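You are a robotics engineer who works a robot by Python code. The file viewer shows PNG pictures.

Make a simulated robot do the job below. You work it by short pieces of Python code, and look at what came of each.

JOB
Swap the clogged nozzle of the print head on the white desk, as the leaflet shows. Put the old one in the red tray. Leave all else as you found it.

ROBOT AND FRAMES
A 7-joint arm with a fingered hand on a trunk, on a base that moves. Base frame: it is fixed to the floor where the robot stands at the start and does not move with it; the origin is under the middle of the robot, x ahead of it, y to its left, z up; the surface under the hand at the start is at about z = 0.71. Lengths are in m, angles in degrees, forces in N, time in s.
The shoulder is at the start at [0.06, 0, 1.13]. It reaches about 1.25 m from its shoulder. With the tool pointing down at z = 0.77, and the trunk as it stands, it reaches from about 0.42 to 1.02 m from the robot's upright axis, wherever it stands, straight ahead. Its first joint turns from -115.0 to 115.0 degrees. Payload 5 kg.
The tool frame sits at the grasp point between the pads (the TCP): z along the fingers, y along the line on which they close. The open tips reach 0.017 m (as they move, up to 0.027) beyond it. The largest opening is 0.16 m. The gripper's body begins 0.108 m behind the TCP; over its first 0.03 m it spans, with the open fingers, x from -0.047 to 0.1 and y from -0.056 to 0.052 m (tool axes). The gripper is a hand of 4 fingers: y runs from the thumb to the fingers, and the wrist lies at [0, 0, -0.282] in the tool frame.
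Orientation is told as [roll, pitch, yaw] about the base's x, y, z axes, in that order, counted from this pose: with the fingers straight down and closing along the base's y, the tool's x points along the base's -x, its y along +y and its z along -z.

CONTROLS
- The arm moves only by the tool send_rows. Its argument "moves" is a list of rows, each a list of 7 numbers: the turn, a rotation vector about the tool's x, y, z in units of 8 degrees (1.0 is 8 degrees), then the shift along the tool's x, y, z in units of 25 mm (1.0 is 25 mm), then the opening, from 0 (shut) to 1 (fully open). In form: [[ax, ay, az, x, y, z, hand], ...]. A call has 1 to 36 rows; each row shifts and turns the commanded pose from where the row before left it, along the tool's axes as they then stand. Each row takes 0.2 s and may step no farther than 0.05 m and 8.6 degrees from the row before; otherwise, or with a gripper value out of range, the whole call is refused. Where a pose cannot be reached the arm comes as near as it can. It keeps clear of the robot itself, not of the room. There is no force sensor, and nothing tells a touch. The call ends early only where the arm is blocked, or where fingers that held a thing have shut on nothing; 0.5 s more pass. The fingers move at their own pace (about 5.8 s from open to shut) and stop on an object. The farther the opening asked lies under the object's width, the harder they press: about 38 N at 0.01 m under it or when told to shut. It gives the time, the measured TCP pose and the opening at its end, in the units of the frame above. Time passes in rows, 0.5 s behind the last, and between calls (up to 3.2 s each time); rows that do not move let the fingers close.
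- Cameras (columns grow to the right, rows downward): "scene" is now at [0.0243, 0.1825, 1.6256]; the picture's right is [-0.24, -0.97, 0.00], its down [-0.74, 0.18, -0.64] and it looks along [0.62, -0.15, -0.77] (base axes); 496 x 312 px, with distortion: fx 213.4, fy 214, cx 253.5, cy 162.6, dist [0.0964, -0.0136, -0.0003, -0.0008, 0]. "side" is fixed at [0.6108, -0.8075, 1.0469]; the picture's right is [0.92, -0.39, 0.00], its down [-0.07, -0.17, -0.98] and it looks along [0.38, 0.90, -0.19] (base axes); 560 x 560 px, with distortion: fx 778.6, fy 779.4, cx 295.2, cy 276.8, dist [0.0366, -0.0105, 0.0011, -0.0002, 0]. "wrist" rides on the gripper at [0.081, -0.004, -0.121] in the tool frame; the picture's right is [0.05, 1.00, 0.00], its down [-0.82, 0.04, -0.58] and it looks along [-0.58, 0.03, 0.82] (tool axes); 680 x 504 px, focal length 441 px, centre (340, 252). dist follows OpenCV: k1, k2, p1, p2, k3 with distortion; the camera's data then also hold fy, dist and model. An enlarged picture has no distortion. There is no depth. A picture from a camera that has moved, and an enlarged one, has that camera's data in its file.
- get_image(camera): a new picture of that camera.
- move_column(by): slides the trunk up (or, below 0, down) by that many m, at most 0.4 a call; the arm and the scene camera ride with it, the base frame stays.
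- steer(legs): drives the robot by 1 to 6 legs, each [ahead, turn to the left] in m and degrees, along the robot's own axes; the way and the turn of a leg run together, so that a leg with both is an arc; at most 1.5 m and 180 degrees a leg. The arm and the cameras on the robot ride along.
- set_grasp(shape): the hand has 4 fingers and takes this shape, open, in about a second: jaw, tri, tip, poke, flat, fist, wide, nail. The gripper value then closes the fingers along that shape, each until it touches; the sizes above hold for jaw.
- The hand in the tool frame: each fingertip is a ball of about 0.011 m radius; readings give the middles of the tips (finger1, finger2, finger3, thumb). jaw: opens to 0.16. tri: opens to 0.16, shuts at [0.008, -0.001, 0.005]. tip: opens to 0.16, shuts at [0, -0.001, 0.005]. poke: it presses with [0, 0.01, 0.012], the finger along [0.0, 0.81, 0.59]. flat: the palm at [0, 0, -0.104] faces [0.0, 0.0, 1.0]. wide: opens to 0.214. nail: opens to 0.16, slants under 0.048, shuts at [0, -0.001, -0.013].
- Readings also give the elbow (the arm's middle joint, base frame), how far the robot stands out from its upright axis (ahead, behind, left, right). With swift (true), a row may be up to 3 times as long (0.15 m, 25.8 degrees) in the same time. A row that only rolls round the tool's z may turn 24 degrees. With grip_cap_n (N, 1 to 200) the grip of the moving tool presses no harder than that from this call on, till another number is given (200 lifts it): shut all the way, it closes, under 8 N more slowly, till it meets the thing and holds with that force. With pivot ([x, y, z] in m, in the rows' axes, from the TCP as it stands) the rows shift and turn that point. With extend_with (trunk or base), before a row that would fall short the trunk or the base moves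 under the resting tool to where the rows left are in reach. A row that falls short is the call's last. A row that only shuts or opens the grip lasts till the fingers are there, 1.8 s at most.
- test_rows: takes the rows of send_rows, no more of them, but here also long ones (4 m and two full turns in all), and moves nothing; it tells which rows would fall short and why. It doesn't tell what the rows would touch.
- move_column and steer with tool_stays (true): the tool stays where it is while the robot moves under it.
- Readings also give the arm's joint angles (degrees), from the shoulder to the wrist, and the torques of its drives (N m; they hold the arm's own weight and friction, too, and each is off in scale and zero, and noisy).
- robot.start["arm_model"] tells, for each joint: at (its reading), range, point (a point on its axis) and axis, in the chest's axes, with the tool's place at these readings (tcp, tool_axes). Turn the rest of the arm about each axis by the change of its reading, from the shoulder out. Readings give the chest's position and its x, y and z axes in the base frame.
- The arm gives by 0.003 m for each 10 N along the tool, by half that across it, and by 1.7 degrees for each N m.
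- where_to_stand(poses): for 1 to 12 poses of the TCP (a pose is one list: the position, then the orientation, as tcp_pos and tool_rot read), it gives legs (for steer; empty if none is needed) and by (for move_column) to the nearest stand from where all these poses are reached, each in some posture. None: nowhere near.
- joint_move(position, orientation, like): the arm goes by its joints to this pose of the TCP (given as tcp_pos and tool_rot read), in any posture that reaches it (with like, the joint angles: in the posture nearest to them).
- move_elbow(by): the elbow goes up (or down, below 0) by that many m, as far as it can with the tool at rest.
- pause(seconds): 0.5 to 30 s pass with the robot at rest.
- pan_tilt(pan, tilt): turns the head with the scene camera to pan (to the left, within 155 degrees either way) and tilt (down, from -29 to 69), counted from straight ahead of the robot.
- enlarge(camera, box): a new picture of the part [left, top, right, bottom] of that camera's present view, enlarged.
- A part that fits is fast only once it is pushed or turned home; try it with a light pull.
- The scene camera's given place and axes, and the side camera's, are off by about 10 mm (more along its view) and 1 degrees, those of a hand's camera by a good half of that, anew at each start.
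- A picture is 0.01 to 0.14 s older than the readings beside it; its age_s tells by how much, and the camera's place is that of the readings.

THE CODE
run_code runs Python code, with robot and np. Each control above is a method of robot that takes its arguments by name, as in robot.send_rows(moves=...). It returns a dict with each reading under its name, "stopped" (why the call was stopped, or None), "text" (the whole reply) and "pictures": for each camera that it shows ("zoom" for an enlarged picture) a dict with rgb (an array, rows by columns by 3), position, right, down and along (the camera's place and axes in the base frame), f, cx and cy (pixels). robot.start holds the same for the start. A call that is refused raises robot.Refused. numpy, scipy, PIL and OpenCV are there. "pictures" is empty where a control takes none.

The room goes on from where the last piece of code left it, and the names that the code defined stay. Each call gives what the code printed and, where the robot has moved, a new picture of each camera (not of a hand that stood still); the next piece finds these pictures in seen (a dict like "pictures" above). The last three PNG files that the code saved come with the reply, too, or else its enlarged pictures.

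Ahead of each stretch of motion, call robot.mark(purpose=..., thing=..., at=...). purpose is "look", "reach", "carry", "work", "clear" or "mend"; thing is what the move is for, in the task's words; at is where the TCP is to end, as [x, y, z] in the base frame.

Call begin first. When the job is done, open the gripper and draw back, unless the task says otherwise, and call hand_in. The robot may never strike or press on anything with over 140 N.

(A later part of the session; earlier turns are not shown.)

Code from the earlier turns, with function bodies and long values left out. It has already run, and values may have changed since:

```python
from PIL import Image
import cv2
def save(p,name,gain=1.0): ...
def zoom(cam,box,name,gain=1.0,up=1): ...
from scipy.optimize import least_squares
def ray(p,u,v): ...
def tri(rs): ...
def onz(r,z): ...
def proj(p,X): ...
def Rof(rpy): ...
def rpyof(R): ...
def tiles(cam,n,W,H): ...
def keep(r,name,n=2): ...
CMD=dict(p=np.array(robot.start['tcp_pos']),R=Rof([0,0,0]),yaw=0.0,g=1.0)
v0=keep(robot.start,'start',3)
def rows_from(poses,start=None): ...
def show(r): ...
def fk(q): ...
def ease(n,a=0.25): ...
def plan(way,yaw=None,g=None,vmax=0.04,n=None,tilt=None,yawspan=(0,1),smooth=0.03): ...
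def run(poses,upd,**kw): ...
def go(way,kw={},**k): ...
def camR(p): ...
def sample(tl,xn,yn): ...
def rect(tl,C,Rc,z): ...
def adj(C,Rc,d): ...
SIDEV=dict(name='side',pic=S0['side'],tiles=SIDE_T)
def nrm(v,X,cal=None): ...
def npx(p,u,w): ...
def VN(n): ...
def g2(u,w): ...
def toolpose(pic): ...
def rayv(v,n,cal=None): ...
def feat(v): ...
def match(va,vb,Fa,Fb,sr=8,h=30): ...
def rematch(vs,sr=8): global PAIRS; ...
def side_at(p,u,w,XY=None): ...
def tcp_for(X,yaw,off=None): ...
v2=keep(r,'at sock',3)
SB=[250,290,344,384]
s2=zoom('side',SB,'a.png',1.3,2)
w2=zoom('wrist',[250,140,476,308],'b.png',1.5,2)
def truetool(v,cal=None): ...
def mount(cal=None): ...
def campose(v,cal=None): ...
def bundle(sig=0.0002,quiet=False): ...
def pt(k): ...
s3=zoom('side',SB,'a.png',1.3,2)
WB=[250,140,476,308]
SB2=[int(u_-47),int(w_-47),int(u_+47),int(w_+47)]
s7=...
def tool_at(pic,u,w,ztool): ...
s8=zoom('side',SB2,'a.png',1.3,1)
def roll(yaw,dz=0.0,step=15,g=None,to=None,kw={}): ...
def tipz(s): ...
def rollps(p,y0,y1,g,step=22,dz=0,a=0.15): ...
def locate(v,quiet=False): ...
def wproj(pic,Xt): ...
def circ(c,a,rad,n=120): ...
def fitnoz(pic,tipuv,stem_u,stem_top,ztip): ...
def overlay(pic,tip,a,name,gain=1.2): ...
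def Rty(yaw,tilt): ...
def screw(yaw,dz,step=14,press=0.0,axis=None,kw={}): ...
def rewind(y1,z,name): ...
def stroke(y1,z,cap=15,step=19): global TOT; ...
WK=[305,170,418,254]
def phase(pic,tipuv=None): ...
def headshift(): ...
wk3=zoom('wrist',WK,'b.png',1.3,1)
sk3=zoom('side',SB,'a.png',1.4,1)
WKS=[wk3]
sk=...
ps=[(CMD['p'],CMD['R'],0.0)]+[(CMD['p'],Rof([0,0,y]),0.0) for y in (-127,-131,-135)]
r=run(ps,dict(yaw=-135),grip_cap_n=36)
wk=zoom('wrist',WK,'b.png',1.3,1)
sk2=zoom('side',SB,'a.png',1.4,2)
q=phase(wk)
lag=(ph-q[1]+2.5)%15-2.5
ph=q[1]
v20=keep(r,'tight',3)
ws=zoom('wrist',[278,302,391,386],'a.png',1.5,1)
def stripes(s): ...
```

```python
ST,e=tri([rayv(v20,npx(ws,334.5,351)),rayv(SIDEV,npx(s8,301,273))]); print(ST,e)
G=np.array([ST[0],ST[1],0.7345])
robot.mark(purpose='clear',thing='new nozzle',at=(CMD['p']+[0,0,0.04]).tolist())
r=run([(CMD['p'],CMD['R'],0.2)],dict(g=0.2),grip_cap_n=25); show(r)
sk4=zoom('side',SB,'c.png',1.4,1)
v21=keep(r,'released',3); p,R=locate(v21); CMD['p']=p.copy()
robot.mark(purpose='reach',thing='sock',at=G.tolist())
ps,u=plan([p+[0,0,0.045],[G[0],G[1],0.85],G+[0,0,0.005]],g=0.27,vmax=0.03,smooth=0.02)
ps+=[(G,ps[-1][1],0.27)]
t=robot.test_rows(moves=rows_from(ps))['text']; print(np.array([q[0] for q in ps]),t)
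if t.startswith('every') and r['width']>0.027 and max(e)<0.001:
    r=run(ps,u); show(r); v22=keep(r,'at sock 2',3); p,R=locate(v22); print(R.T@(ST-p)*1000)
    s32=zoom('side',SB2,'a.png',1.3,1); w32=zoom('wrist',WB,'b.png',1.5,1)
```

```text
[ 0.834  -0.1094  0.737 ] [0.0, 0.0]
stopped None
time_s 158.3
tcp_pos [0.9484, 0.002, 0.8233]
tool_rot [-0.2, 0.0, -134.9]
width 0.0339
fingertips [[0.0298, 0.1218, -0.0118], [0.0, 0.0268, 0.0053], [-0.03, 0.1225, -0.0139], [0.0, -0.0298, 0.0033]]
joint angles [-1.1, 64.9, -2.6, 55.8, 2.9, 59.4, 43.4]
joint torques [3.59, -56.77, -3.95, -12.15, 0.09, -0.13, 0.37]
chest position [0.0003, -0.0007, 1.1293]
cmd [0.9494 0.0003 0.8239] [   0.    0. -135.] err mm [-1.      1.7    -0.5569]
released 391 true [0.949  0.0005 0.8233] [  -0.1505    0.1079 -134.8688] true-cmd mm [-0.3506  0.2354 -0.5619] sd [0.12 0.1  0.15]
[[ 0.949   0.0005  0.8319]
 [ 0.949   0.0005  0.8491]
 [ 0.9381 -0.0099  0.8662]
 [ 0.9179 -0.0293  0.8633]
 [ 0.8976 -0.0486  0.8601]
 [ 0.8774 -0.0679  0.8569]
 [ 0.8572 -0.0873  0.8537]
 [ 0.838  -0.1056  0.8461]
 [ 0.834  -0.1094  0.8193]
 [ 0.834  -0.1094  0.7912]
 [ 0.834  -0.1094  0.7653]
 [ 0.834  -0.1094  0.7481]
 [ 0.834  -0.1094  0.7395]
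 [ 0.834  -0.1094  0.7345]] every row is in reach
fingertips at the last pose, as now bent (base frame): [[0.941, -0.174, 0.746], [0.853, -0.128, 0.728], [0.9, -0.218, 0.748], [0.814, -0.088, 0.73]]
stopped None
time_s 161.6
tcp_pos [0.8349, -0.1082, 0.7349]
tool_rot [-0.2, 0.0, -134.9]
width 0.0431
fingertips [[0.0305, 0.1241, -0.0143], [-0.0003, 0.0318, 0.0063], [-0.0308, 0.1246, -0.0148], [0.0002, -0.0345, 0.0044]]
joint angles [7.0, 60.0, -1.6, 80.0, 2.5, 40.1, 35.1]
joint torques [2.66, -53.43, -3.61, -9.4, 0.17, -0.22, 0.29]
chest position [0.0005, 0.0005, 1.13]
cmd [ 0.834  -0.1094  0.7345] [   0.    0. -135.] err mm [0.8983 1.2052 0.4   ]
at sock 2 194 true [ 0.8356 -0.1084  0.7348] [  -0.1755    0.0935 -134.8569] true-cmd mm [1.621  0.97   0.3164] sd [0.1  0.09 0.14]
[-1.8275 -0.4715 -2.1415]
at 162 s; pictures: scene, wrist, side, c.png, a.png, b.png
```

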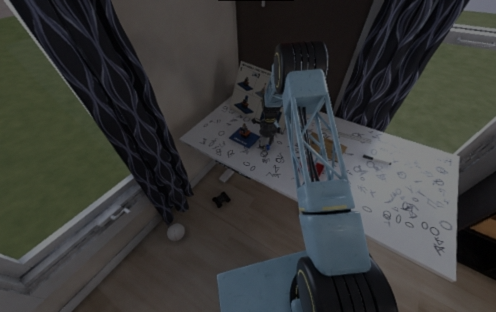

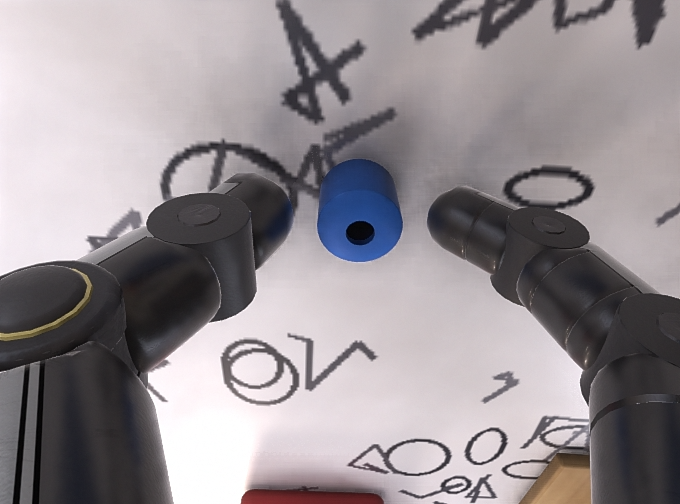

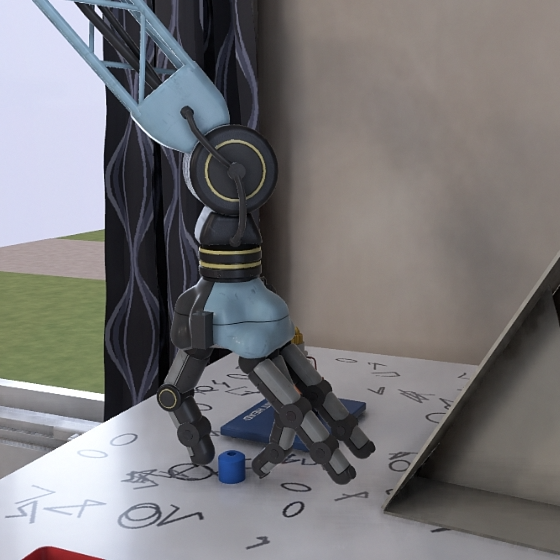

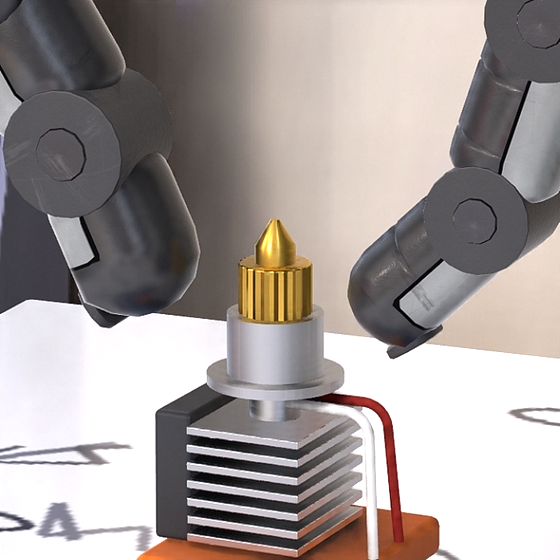

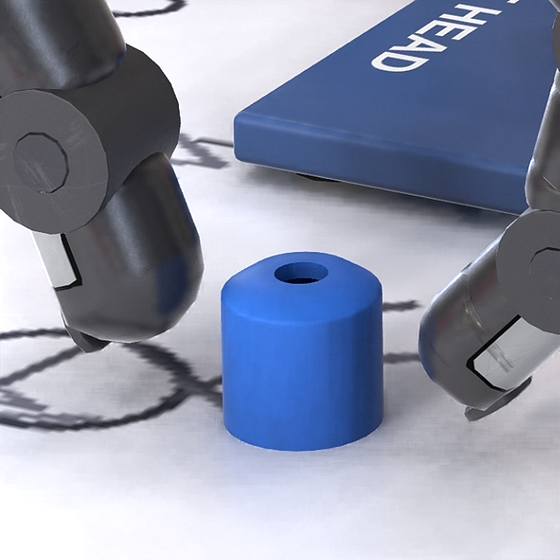

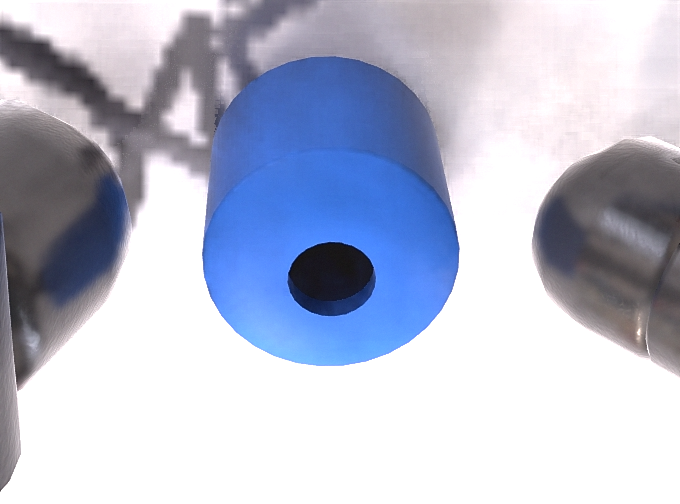

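```python
A,B=stripes(sk2),stripes(sk4); x=np.arange(len(A)); sh=np.arange(-4,4,0.1)
c=[np.corrcoef(A[4:-4],np.interp(x+d,x,B)[4:-4])[0,1] for d in sh]; print('knurl turned on release',np.degrees(sh[np.argmax(c)]*0.196/7.1),max(c),tipz(sk4))
CMD['p']=p.copy()
G=p+R@np.array([-0.0014,-0.0006,0.0027])
robot.mark(purpose='reach',thing='sock',at=G.tolist())
r=run([(G,CMD['R'],0.23),(G,CMD['R'],0.0)],dict(g=0.0),grip_cap_n=25); show(r)
w33=zoom('wrist',WB,'c.png',1.5,1)
if not r['stopped'] and 0.019<r['width']<0.028:
    G=np.array([0.9494,0.0003,0.856])
    robot.mark(purpose='carry',thing='sock to the print head',at=G.tolist())
    p=CMD['p']
    ps,u=plan([[p[0],p[1],0.855],G+[0,0,0.018],G+[0,0,0.002]],yaw=-113,vmax=0.03,yawspan=(0.25,0.85),smooth=0.035)
    ps+=[(G,ps[-1][1],0.0)]; print(np.array([q[0] for q in ps]))
    r=run(ps,u); show(r); v23=keep(r,'sock above',3); p,R=locate(v23)
    s34=zoom('side',SB,'a.png',1.4,2); w34=zoom('wrist',WB,'b.png',1.5,2)
```

```text
knurl turned on release 0.158168630768514 0.9928570102310367 830.12
stopped None
time_s 163.4
tcp_pos [0.8325, -0.1093, 0.7322]
tool_rot [-0.2, 0.0, -134.9]
width 0.0235
fingertips [[0.0304, 0.1118, -0.0041], [-0.0001, 0.0195, 0.0049], [-0.0298, 0.1131, -0.0059], [-0.0001, -0.0219, 0.0027]]
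joint angles [7.2, 60.0, -1.6, 80.4, 2.5, 39.6, 35.0]
joint torques [2.06, -52.08, -3.89, -9.58, 0.1, -0.27, 0.37]
chest position [0.0005, 0.0004, 1.13]
cmd [ 0.8342 -0.109   0.7321] [   0.    0. -135.] err mm [-1.7072 -0.3045  0.084 ]
[[ 0.8342 -0.109   0.7411]
 [ 0.8342 -0.109   0.7596]
 [ 0.8342 -0.109   0.7876]
 [ 0.8342 -0.109   0.8161]
 [ 0.8385 -0.1049  0.8435]
 [ 0.8555 -0.0888  0.8582]
 [ 0.8759 -0.0694  0.8619]
 [ 0.8964 -0.0499  0.8653]
 [ 0.9169 -0.0305  0.8686]
 [ 0.9371 -0.0113  0.8713]
 [ 0.9494  0.0003  0.867 ]
 [ 0.9494  0.0003  0.858 ]
 [ 0.9494  0.0003  0.856 ]]
stopped None
time_s 166.4
tcp_pos [0.9479, -0.0011, 0.8559]
tool_rot [0.1, 0.1, -113.0]
width 0.0232
fingertips [[0.0304, 0.095, 0.0039], [-0.0001, 0.0195, 0.0049], [-0.0295, 0.0937, 0.0037], [-0.0001, -0.0219, 0.0027]]
joint angles [1.1, 62.4, 2.4, 56.4, -2.3, 61.1, 24.2]
joint torques [2.44, -57.34, -3.69, -12.0, 0.22, -0.35, 0.41]
chest position [0.0005, 0.0005, 1.13]
cmd [0.9494 0.0003 0.856 ] [   0.    0. -113.] err mm [-1.5 -1.4 -0.1]
sock above 303 true [ 0.9478 -0.0008  0.8564] [   0.0752    0.0916 -113.163 ] true-cmd mm [-1.6098 -1.102   0.4157] sd [0.13 0.1  0.16]
at 166 s; pictures: scene, wrist, side, c.png, a.png, b.png
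```

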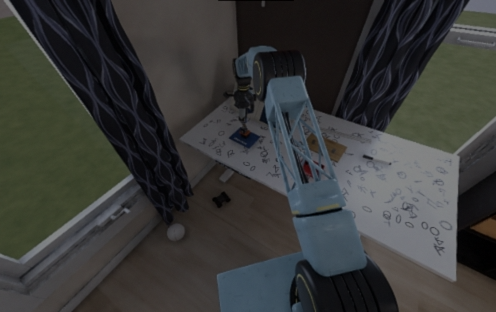

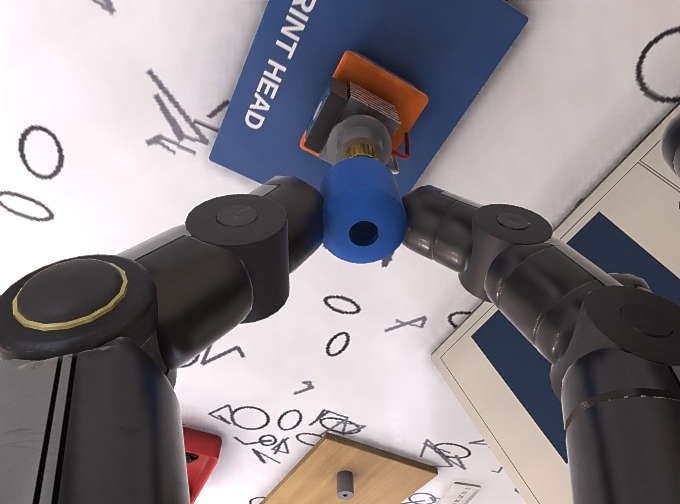

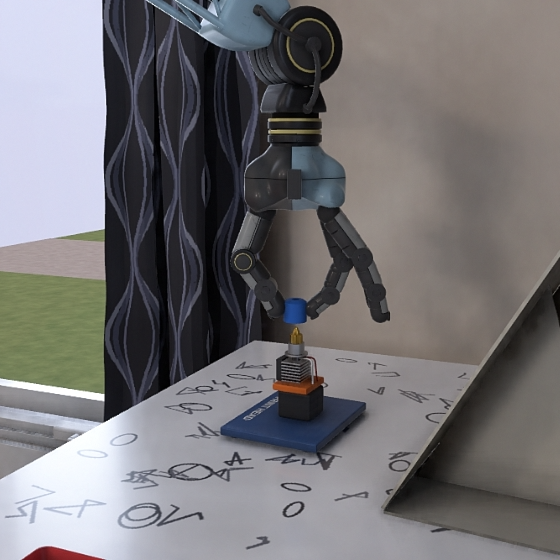

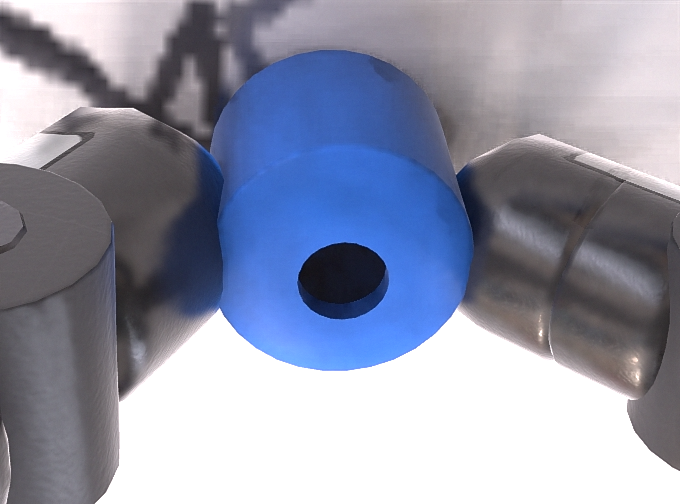

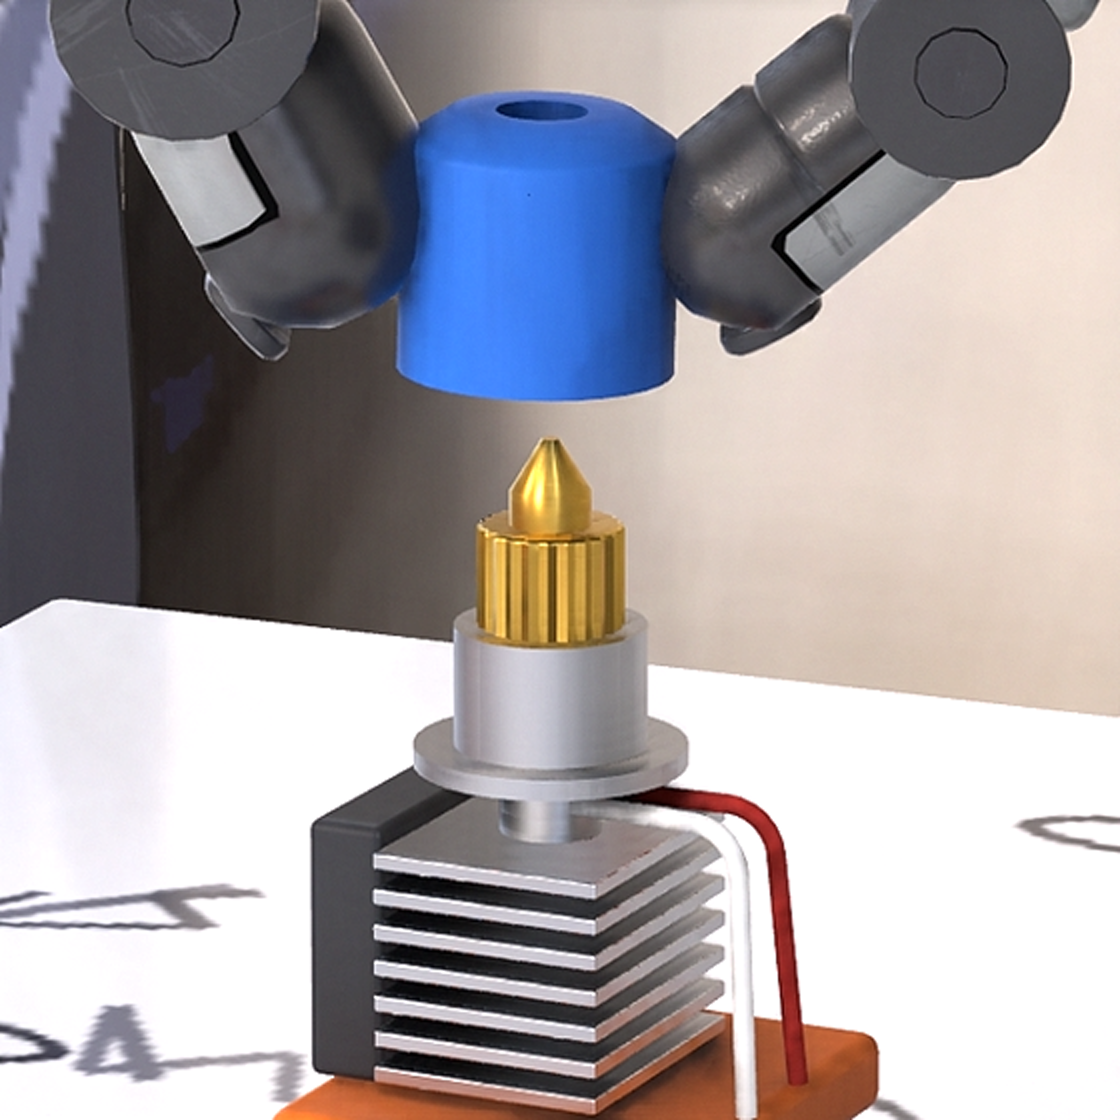

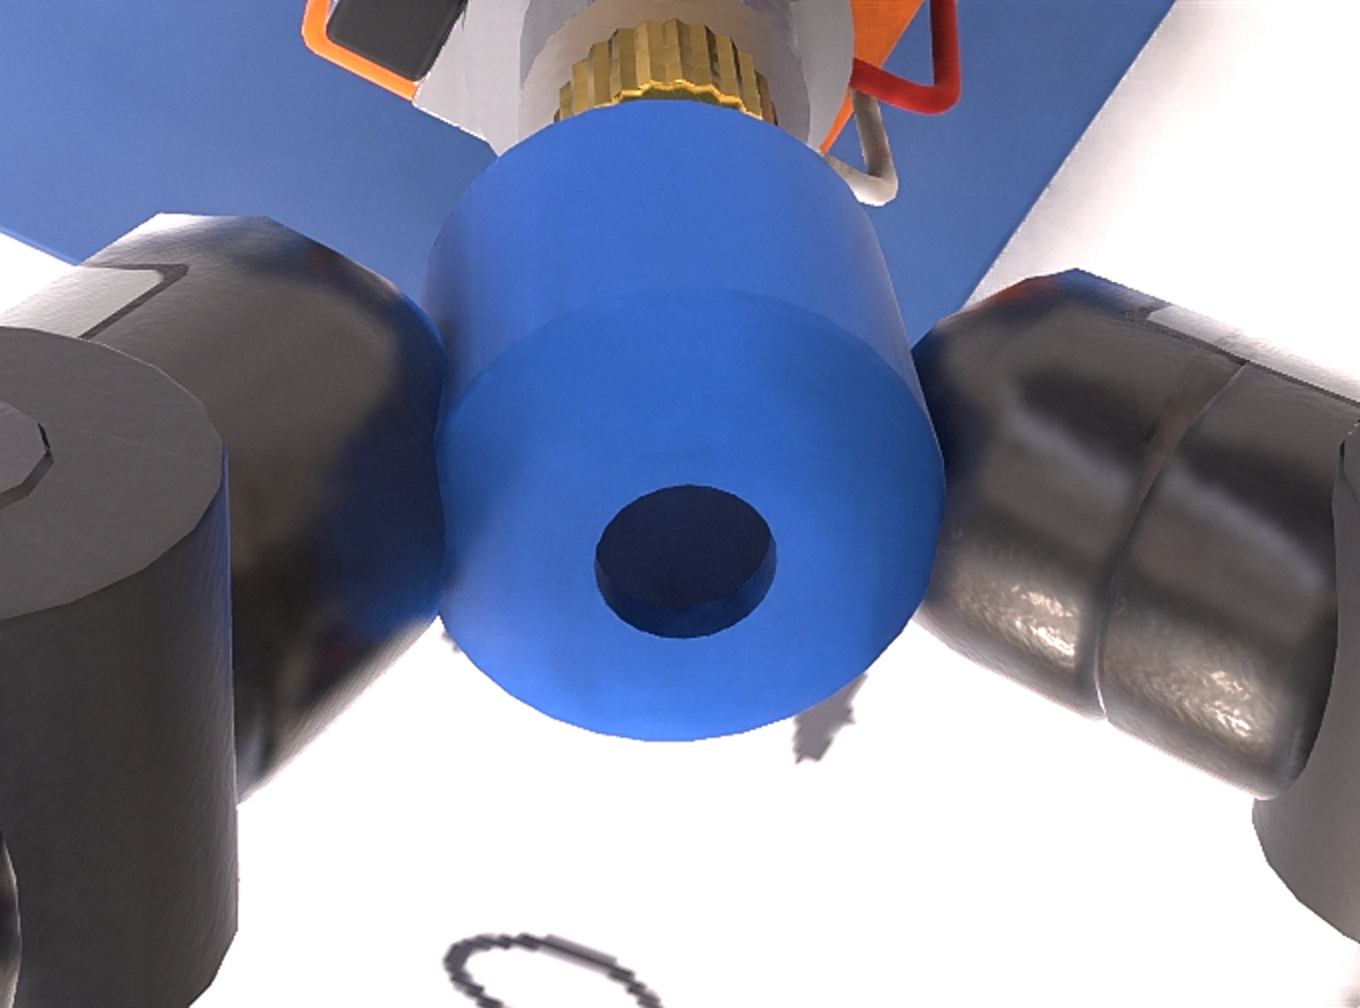

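```python
def fitsock(v,wp,sp,s_top,w_top,s_botu,w_bot,L=0.0258):
    p,R=truetool(v)
    top,e=tri([rayv(SIDEV,npx(sp,s_top[0]/2,s_top[1]/2)),rayv(v,npx(wp,w_top[0]/2,w_top[1]/2))]); tt=R.T@(top-p)
    def ax(x): a=np.array([x[0],x[1],1.]); return a/np.linalg.norm(a)
    def res(x):
        b=tt+ax(x)*L; c=wproj(wp,circ(b,ax(x),0.0135))*2
        return [c[:,1].min()-w_bot,(nrm(SIDEV,p+R@b)[0]*sp['f']+sp['cx'])*2-s_botu]
    s=least_squares(res,[0,0],diff_step=1e-3,x_scale=0.01); a=ax(s.x)
    print('top',top,e,'tool',tt*1000,'tilt',np.degrees(a[:2])); return tt,a,top
t0,a0,TOP0=fitsock(v2,w2,s2,(550,489),(643,560),551,102)
ts,as_,top=fitsock(v23,w34,s34,(543,110),(686,561),535.5,99)
p2,R2=truetool(v2); bias=a0-R2.T@np.array([0,0,-1.]); print('bias',np.degrees(bias))
as2=as_-bias; as2/=np.linalg.norm(as2); TILT=np.degrees([as2[1],-as2[0],0]); print(TILT)
p,R=truetool(v23); CMD['p']=p.copy()
Rg=Rty(-113,TILT); SEAT=np.array([0.9494,0.0003,TOP0[2]])-Rg@ts; print(SEAT)
if np.abs(TILT).max()<3.5:
    G=SEAT+[0,0,0.016]
    robot.mark(purpose='carry',thing='sock onto the print head',at=G.tolist())
    r=go([SEAT+[0,0,0.028],G],tilt=TILT,vmax=0.006,yawspan=(0,0.6),smooth=0.003); show(r)
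    v24=keep(r,'sock mid',3); p,R=locate(v24)
    print('top',p+R@ts,'bottom',p+R@(ts+as2*0.0258))
    s35=zoom('side',SB,'a.png',1.4,2); w35=zoom('wrist',WB,'b.png',1.5,1)
```

```text
top [0.9494 0.0003 0.825 ] [0.0, 0.0] tool [ 0.1071 -1.7254 -5.275 ] tilt [-0.5734  0.1895]
top [ 0.9485 -0.0001  0.8629] [0.0, 0.0] tool [ 0.8973  0.3673 -6.4393] tilt [-0.7129 -1.7033]
bias [-0.4887  0.1073 -0.0031]
[-1.8104  0.2243  0.    ]
[ 0.9489 -0.0004  0.8185]
stopped None
time_s 167.9
tcp_pos [0.9478, 0.0008, 0.8326]
tool_rot [2.0, 0.4, -113.1]
width 0.0232
fingertips [[0.0304, 0.095, 0.0039], [-0.0001, 0.0195, 0.0049], [-0.0295, 0.0937, 0.0037], [-0.0001, -0.0219, 0.0027]]
joint angles [0.8, 62.8, 2.0, 58.8, -2.6, 56.6, 24.6]
joint torques [1.93, -58.26, -2.69, -12.82, 0.02, -0.27, 0.39]
chest position [0.0004, 0.0005, 1.13]
cmd [ 0.9489 -0.0004  0.8345] [   1.8104    0.2242 -112.9965] err mm [-1.1087  1.2388 -1.9083]
sock mid 291 true [0.9484 0.0005 0.8337] [   1.8579    0.3749 -113.1458] true-cmd mm [-0.5264  0.9692 -0.8457] sd [0.13 0.11 0.2 ]
top [0.9489 0.0013 0.8401] bottom [0.9489 0.0013 0.8143]
at 168 s; pictures: scene, wrist, side, a.png, b.png
```

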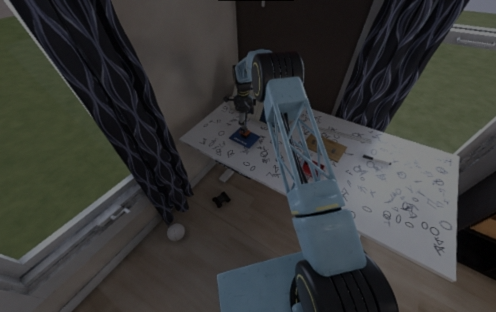

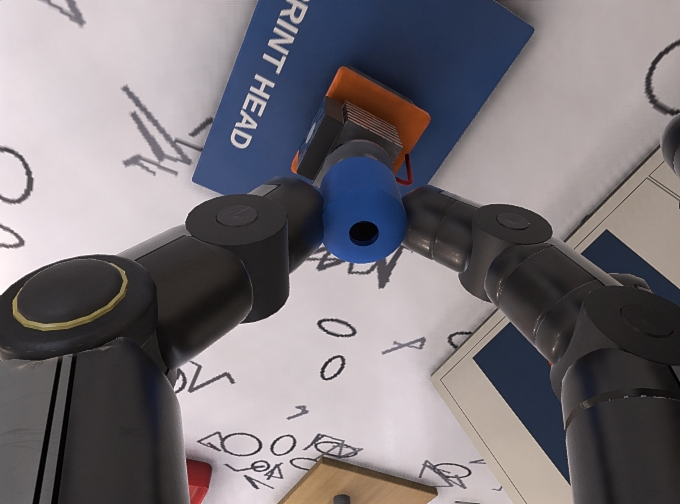

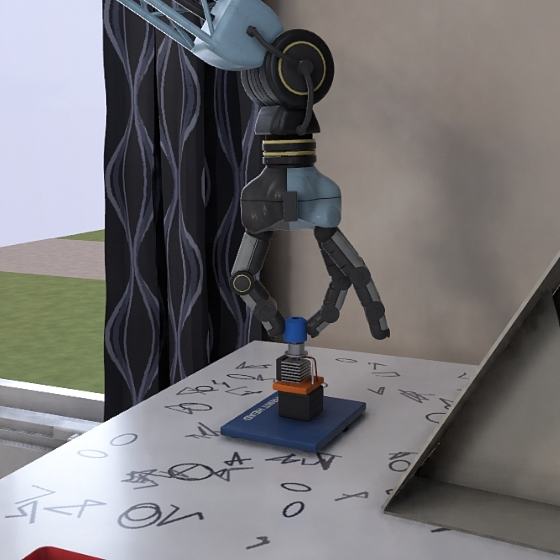

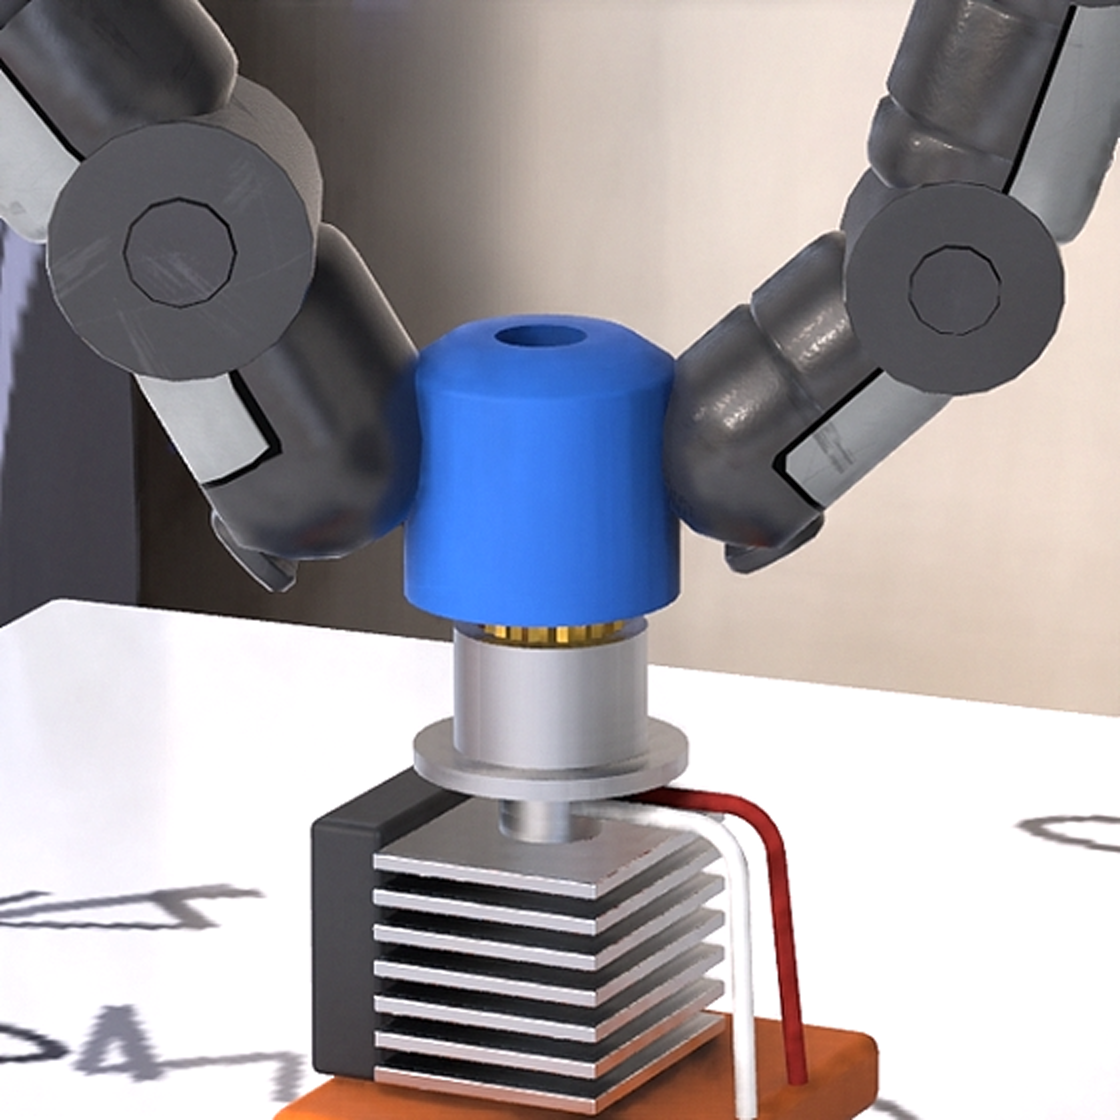

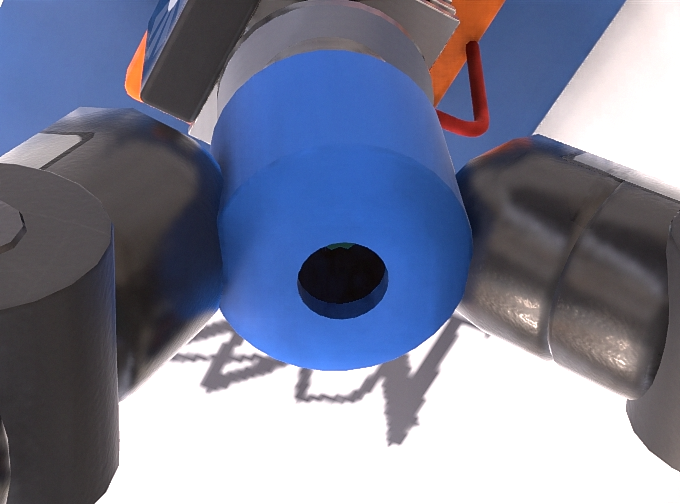

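```python
CMD['p']=p.copy()
SEAT=p+(np.array([0.9494,0.0003,TOP0[2]])-(p+R@ts)); print(SEAT)
robot.mark(purpose='work',thing='sock (press till it clicks)',at=(SEAT+[0,0,-0.001]).tolist())
ps=[(SEAT+[0,0,d],CMD['R'],0.0) for d in (0.0143,0.0125,0.0105,0.008,0.0055,0.003,0.001,-0.001)]
r=run(ps,{}); show(r)
v25=keep(r,'sock low',3); p,R=locate(v25); print('top',p+R@ts)
s36=zoom('side',SB,'a.png',1.4,2); w36=zoom('wrist',WB,'b.png',1.5,1)
```

```text
[ 0.9489 -0.0004  0.8185]
stopped None
time_s 169.9
tcp_pos [0.9493, -0.0009, 0.82]
tool_rot [2.0, 0.4, -113.1]
width 0.0232
fingertips [[0.0304, 0.095, 0.0039], [-0.0001, 0.0195, 0.0049], [-0.0295, 0.0937, 0.0037], [-0.0001, -0.0219, 0.0027]]
joint angles [0.8, 63.8, 1.9, 58.6, -2.6, 55.7, 24.6]
joint torques [2.52, -54.85, -3.97, -10.64, 0.27, -0.37, 0.25]
chest position [0.0004, 0.0005, 1.13]
cmd [ 0.9489 -0.0004  0.8175] [   1.8104    0.2242 -112.9965] err mm [ 0.3817 -0.476   2.4941]
sock low 291 true [ 0.949  -0.0002  0.8193] [   1.9221    0.3977 -113.1445] true-cmd mm [0.1097 0.2353 1.8021] sd [0.12 0.11 0.19]
top [0.9495 0.0005 0.8258]
at 170 s; pictures: scene, wrist, side, a.png, b.png
```

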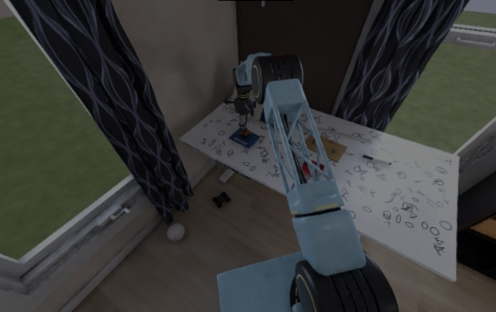

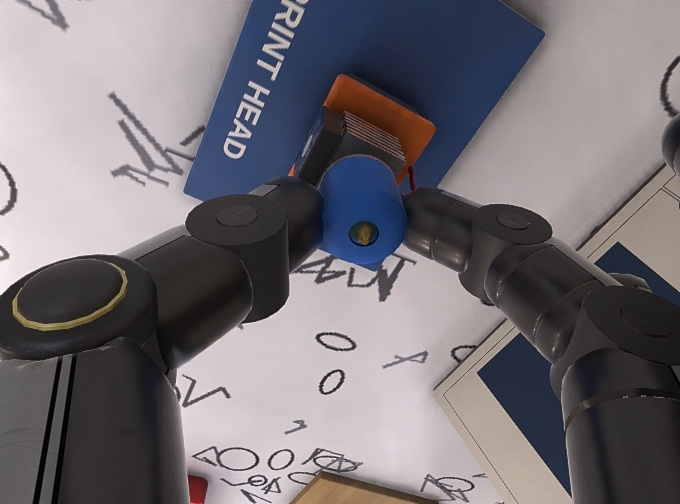

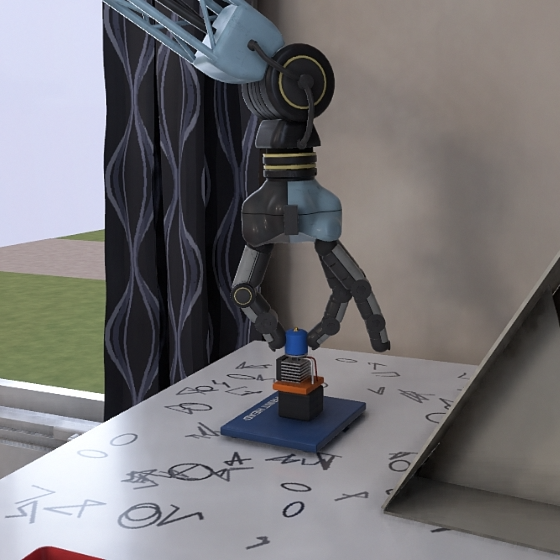

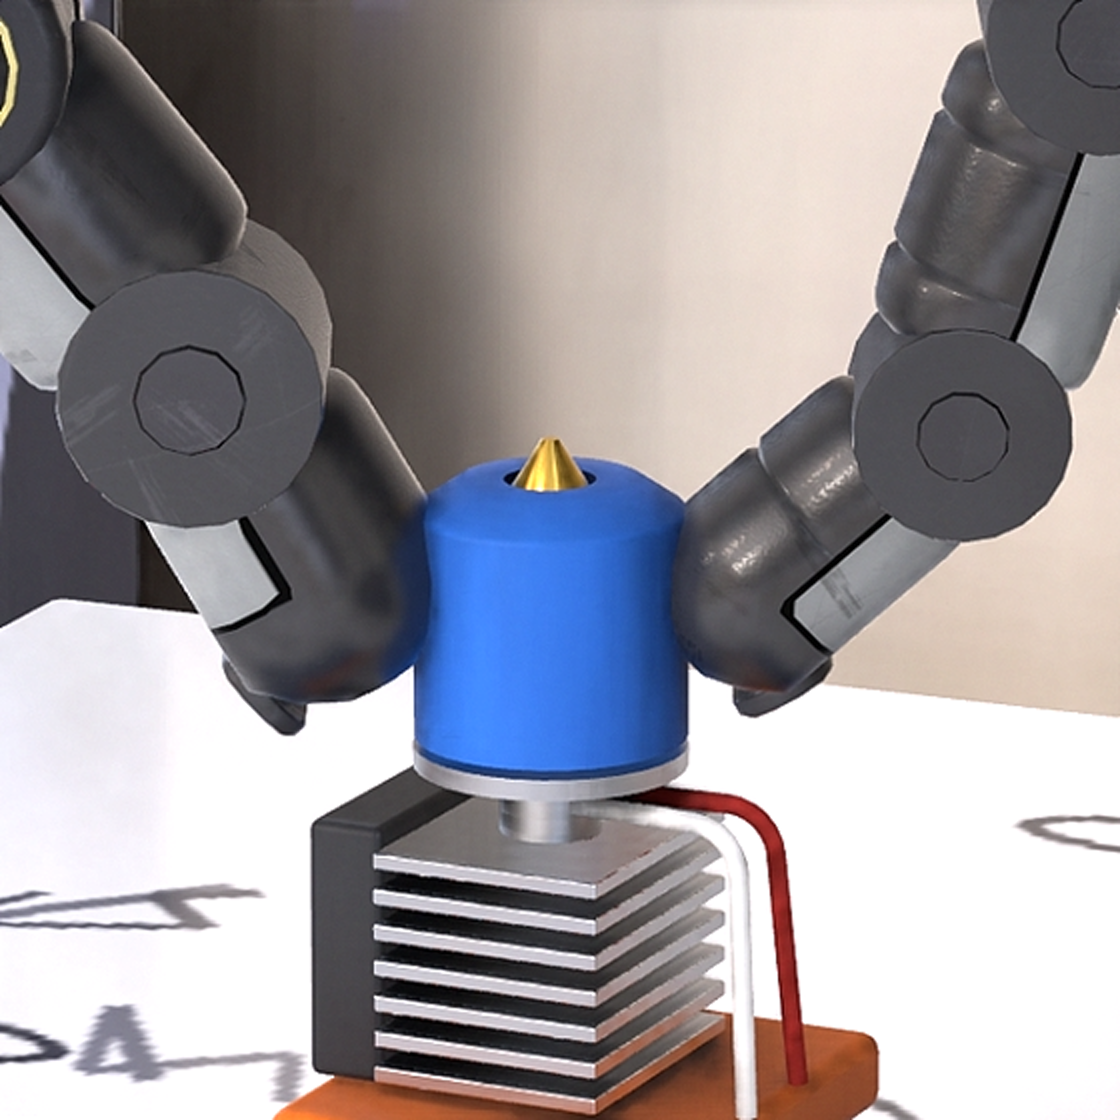

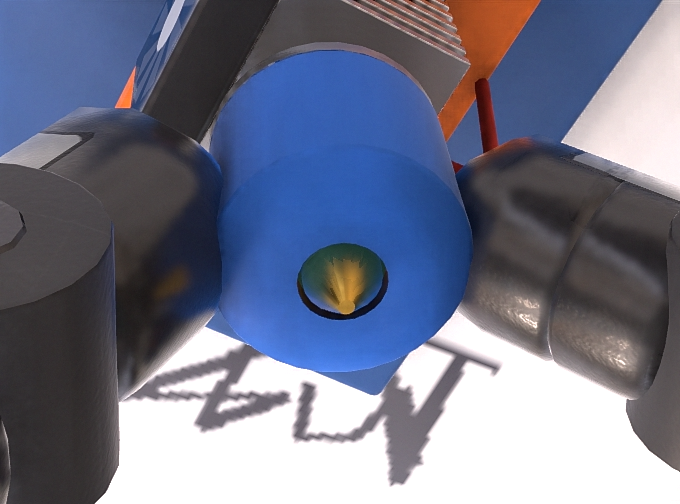

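```python
def sockgap(s):
    def top(s):
        g=s['rgb'].astype(float); b=(g[...,2]-g[...,0]); o=[]
        for u in (244,250,300,306):
            col=b[215:260,u-1:u+2].mean(1); th=(col[:4].mean()+col[-8:].mean())/2; i=np.argmax(col>th); o.append(i-(col[i]-th)/(col[i]-col[i-1]))
        return np.array(o)
    return np.round((top(s2)-top(s))*0.202,2)
print(sockgap(s3),sockgap(s36))
robot.mark(purpose='work',thing='sock (press till it clicks)',at=(SEAT+[0,0,-0.005]).tolist())
r=run([(SEAT+[0,0,d],CMD['R'],0.0) for d in (-0.0025,-0.004,-0.005)],{}); show(r)
s37=zoom('side',SB,'a.png',1.4,2); w37=zoom('wrist',WB,'b.png',1.5,1); print(sockgap(s37),headshift())
v26=keep(r,'sock pressed',3); p,R=locate(v26)
```

```text
[-0.03 -0.02 -0.03 -0.02] [0.89 0.97 0.96 1.  ]
stopped None
time_s 170.7
tcp_pos [0.9491, 0.0005, 0.8179]
tool_rot [2.0, 0.4, -113.1]
width 0.0237
fingertips [[0.0304, 0.095, 0.0039], [-0.0001, 0.0195, 0.0049], [-0.0295, 0.0937, 0.0037], [-0.0001, -0.0219, 0.0027]]
joint angles [0.8, 64.1, 2.0, 58.3, -2.5, 55.8, 24.5]
joint torques [2.88, -50.57, -3.32, -11.07, 0.19, -1.28, 0.37]
chest position [0.0006, -0.0004, 1.1306]
cmd [ 0.9489 -0.0004  0.8135] [   1.8104    0.2242 -112.9965] err mm [0.1817 0.924  4.3941]
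[-0.04 -0.03 -0.03 -0.  ] [(0, 0), (0, 0), (0, 0)]
sock pressed 291 true [ 0.9491 -0.0003  0.818 ] [   1.8925    0.4104 -113.1351] true-cmd mm [0.1944 0.091  4.5124] sd [0.12 0.12 0.19]
at 171 s; pictures: scene, wrist, side, a.png, b.png
```

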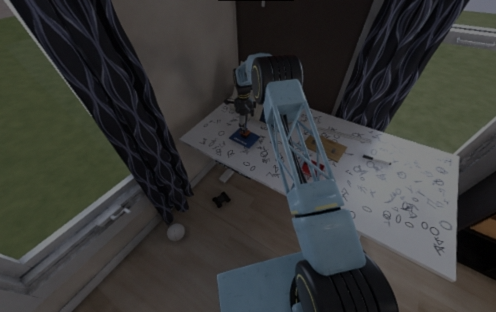

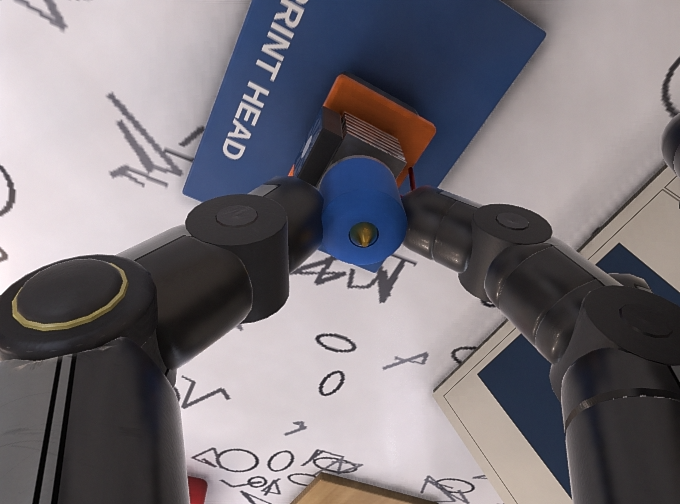

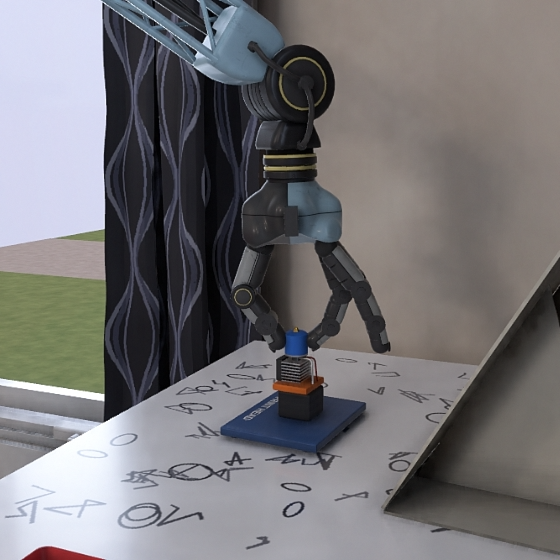

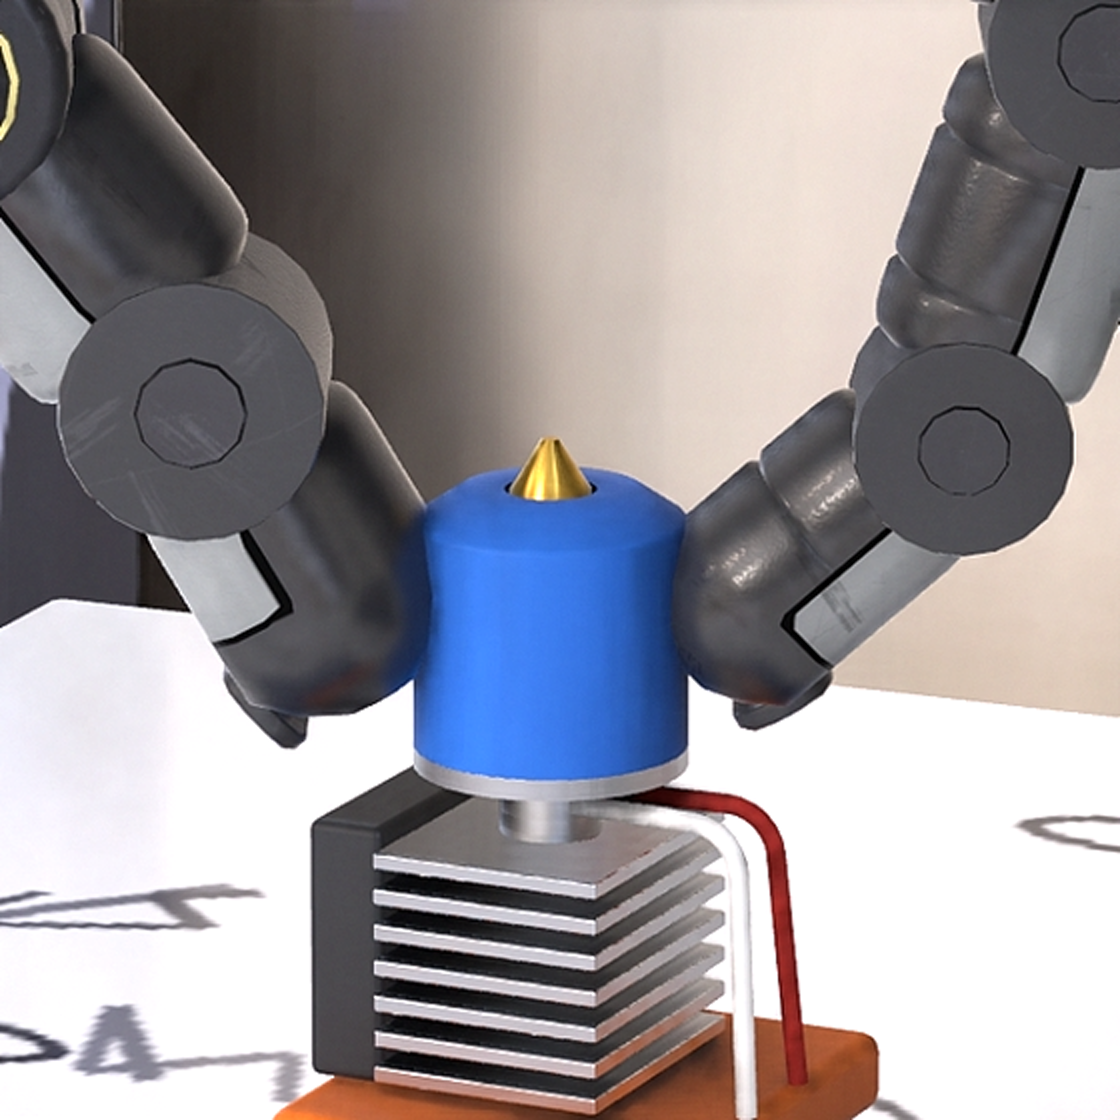

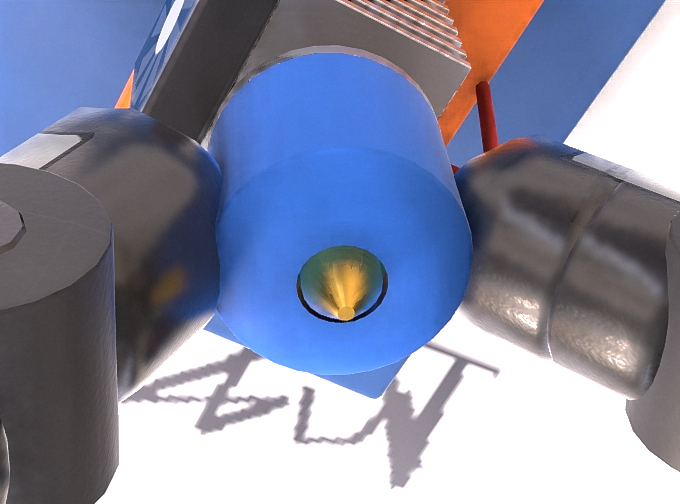

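```python
t=robot.test_rows(moves=[[0,0,0,0,0,0,0]])['text']; print(t)
import re,ast
ftb=np.array(ast.literal_eval(t[t.index('[['):t.rindex(']]')+2]))
est=(ftb-np.array(r['fingertips'])@CMD['R'].T).mean(0); print('aim as the robot holds it',est)
up=0.8192-est[2]; print(up)
robot.mark(purpose='work',thing='sock (light pull to check the click)',at=[0.949,-0.0003,0.8192])
p0=CMD['p'].copy()
r=run([(p0+[0,0,up*s],CMD['R'],0.0) for s in (0.35,0.7,0.9,1.0)],{}); show(r)
s38=zoom('side',SB,'a.png',1.4,2); w38=zoom('wrist',WB,'b.png',1.5,1); print(sockgap(s38),headshift())
v27=keep(r,'sock pulled',3); p,R=locate(v27)
```

```text
every row is in reach
fingertips at the last pose, as now bent (base frame): [[1.049, -0.011, 0.813], [0.968, -0.009, 0.809], [1.024, -0.065, 0.813], [0.929, 0.008, 0.81]]
aim as the robot holds it [ 0.9495 -0.0012  0.8136]
0.00562404544078865
stopped None
time_s 171.6
tcp_pos [0.9487, -0.0004, 0.8192]
tool_rot [1.7, 0.4, -113.1]
width 0.0234
fingertips [[0.0304, 0.095, 0.0039], [-0.0001, 0.0195, 0.0049], [-0.0295, 0.0937, 0.0037], [-0.0001, -0.0234, 0.0036]]
joint angles [0.9, 64.0, 2.0, 58.3, -2.5, 56.0, 24.4]
joint torques [5.41, -58.21, -5.06, -12.01, -0.17, -0.92, 0.34]
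chest position [0.0011, -0.0003, 1.1304]
cmd [ 0.9489 -0.0004  0.8191] [   1.8104    0.2242 -112.9965] err mm [-0.2183  0.024   0.07  ]
[-0.03 -0.01 -0.02  0.02] [(0, 0), (0, 0), (0, 0)]
sock pulled 295 true [ 0.9491 -0.0005  0.8186] [   1.7515    0.3906 -113.1136] true-cmd mm [ 0.2072 -0.0955 -0.5282] sd [0.12 0.11 0.19]
at 172 s; pictures: scene, wrist, side, a.png, b.png
```

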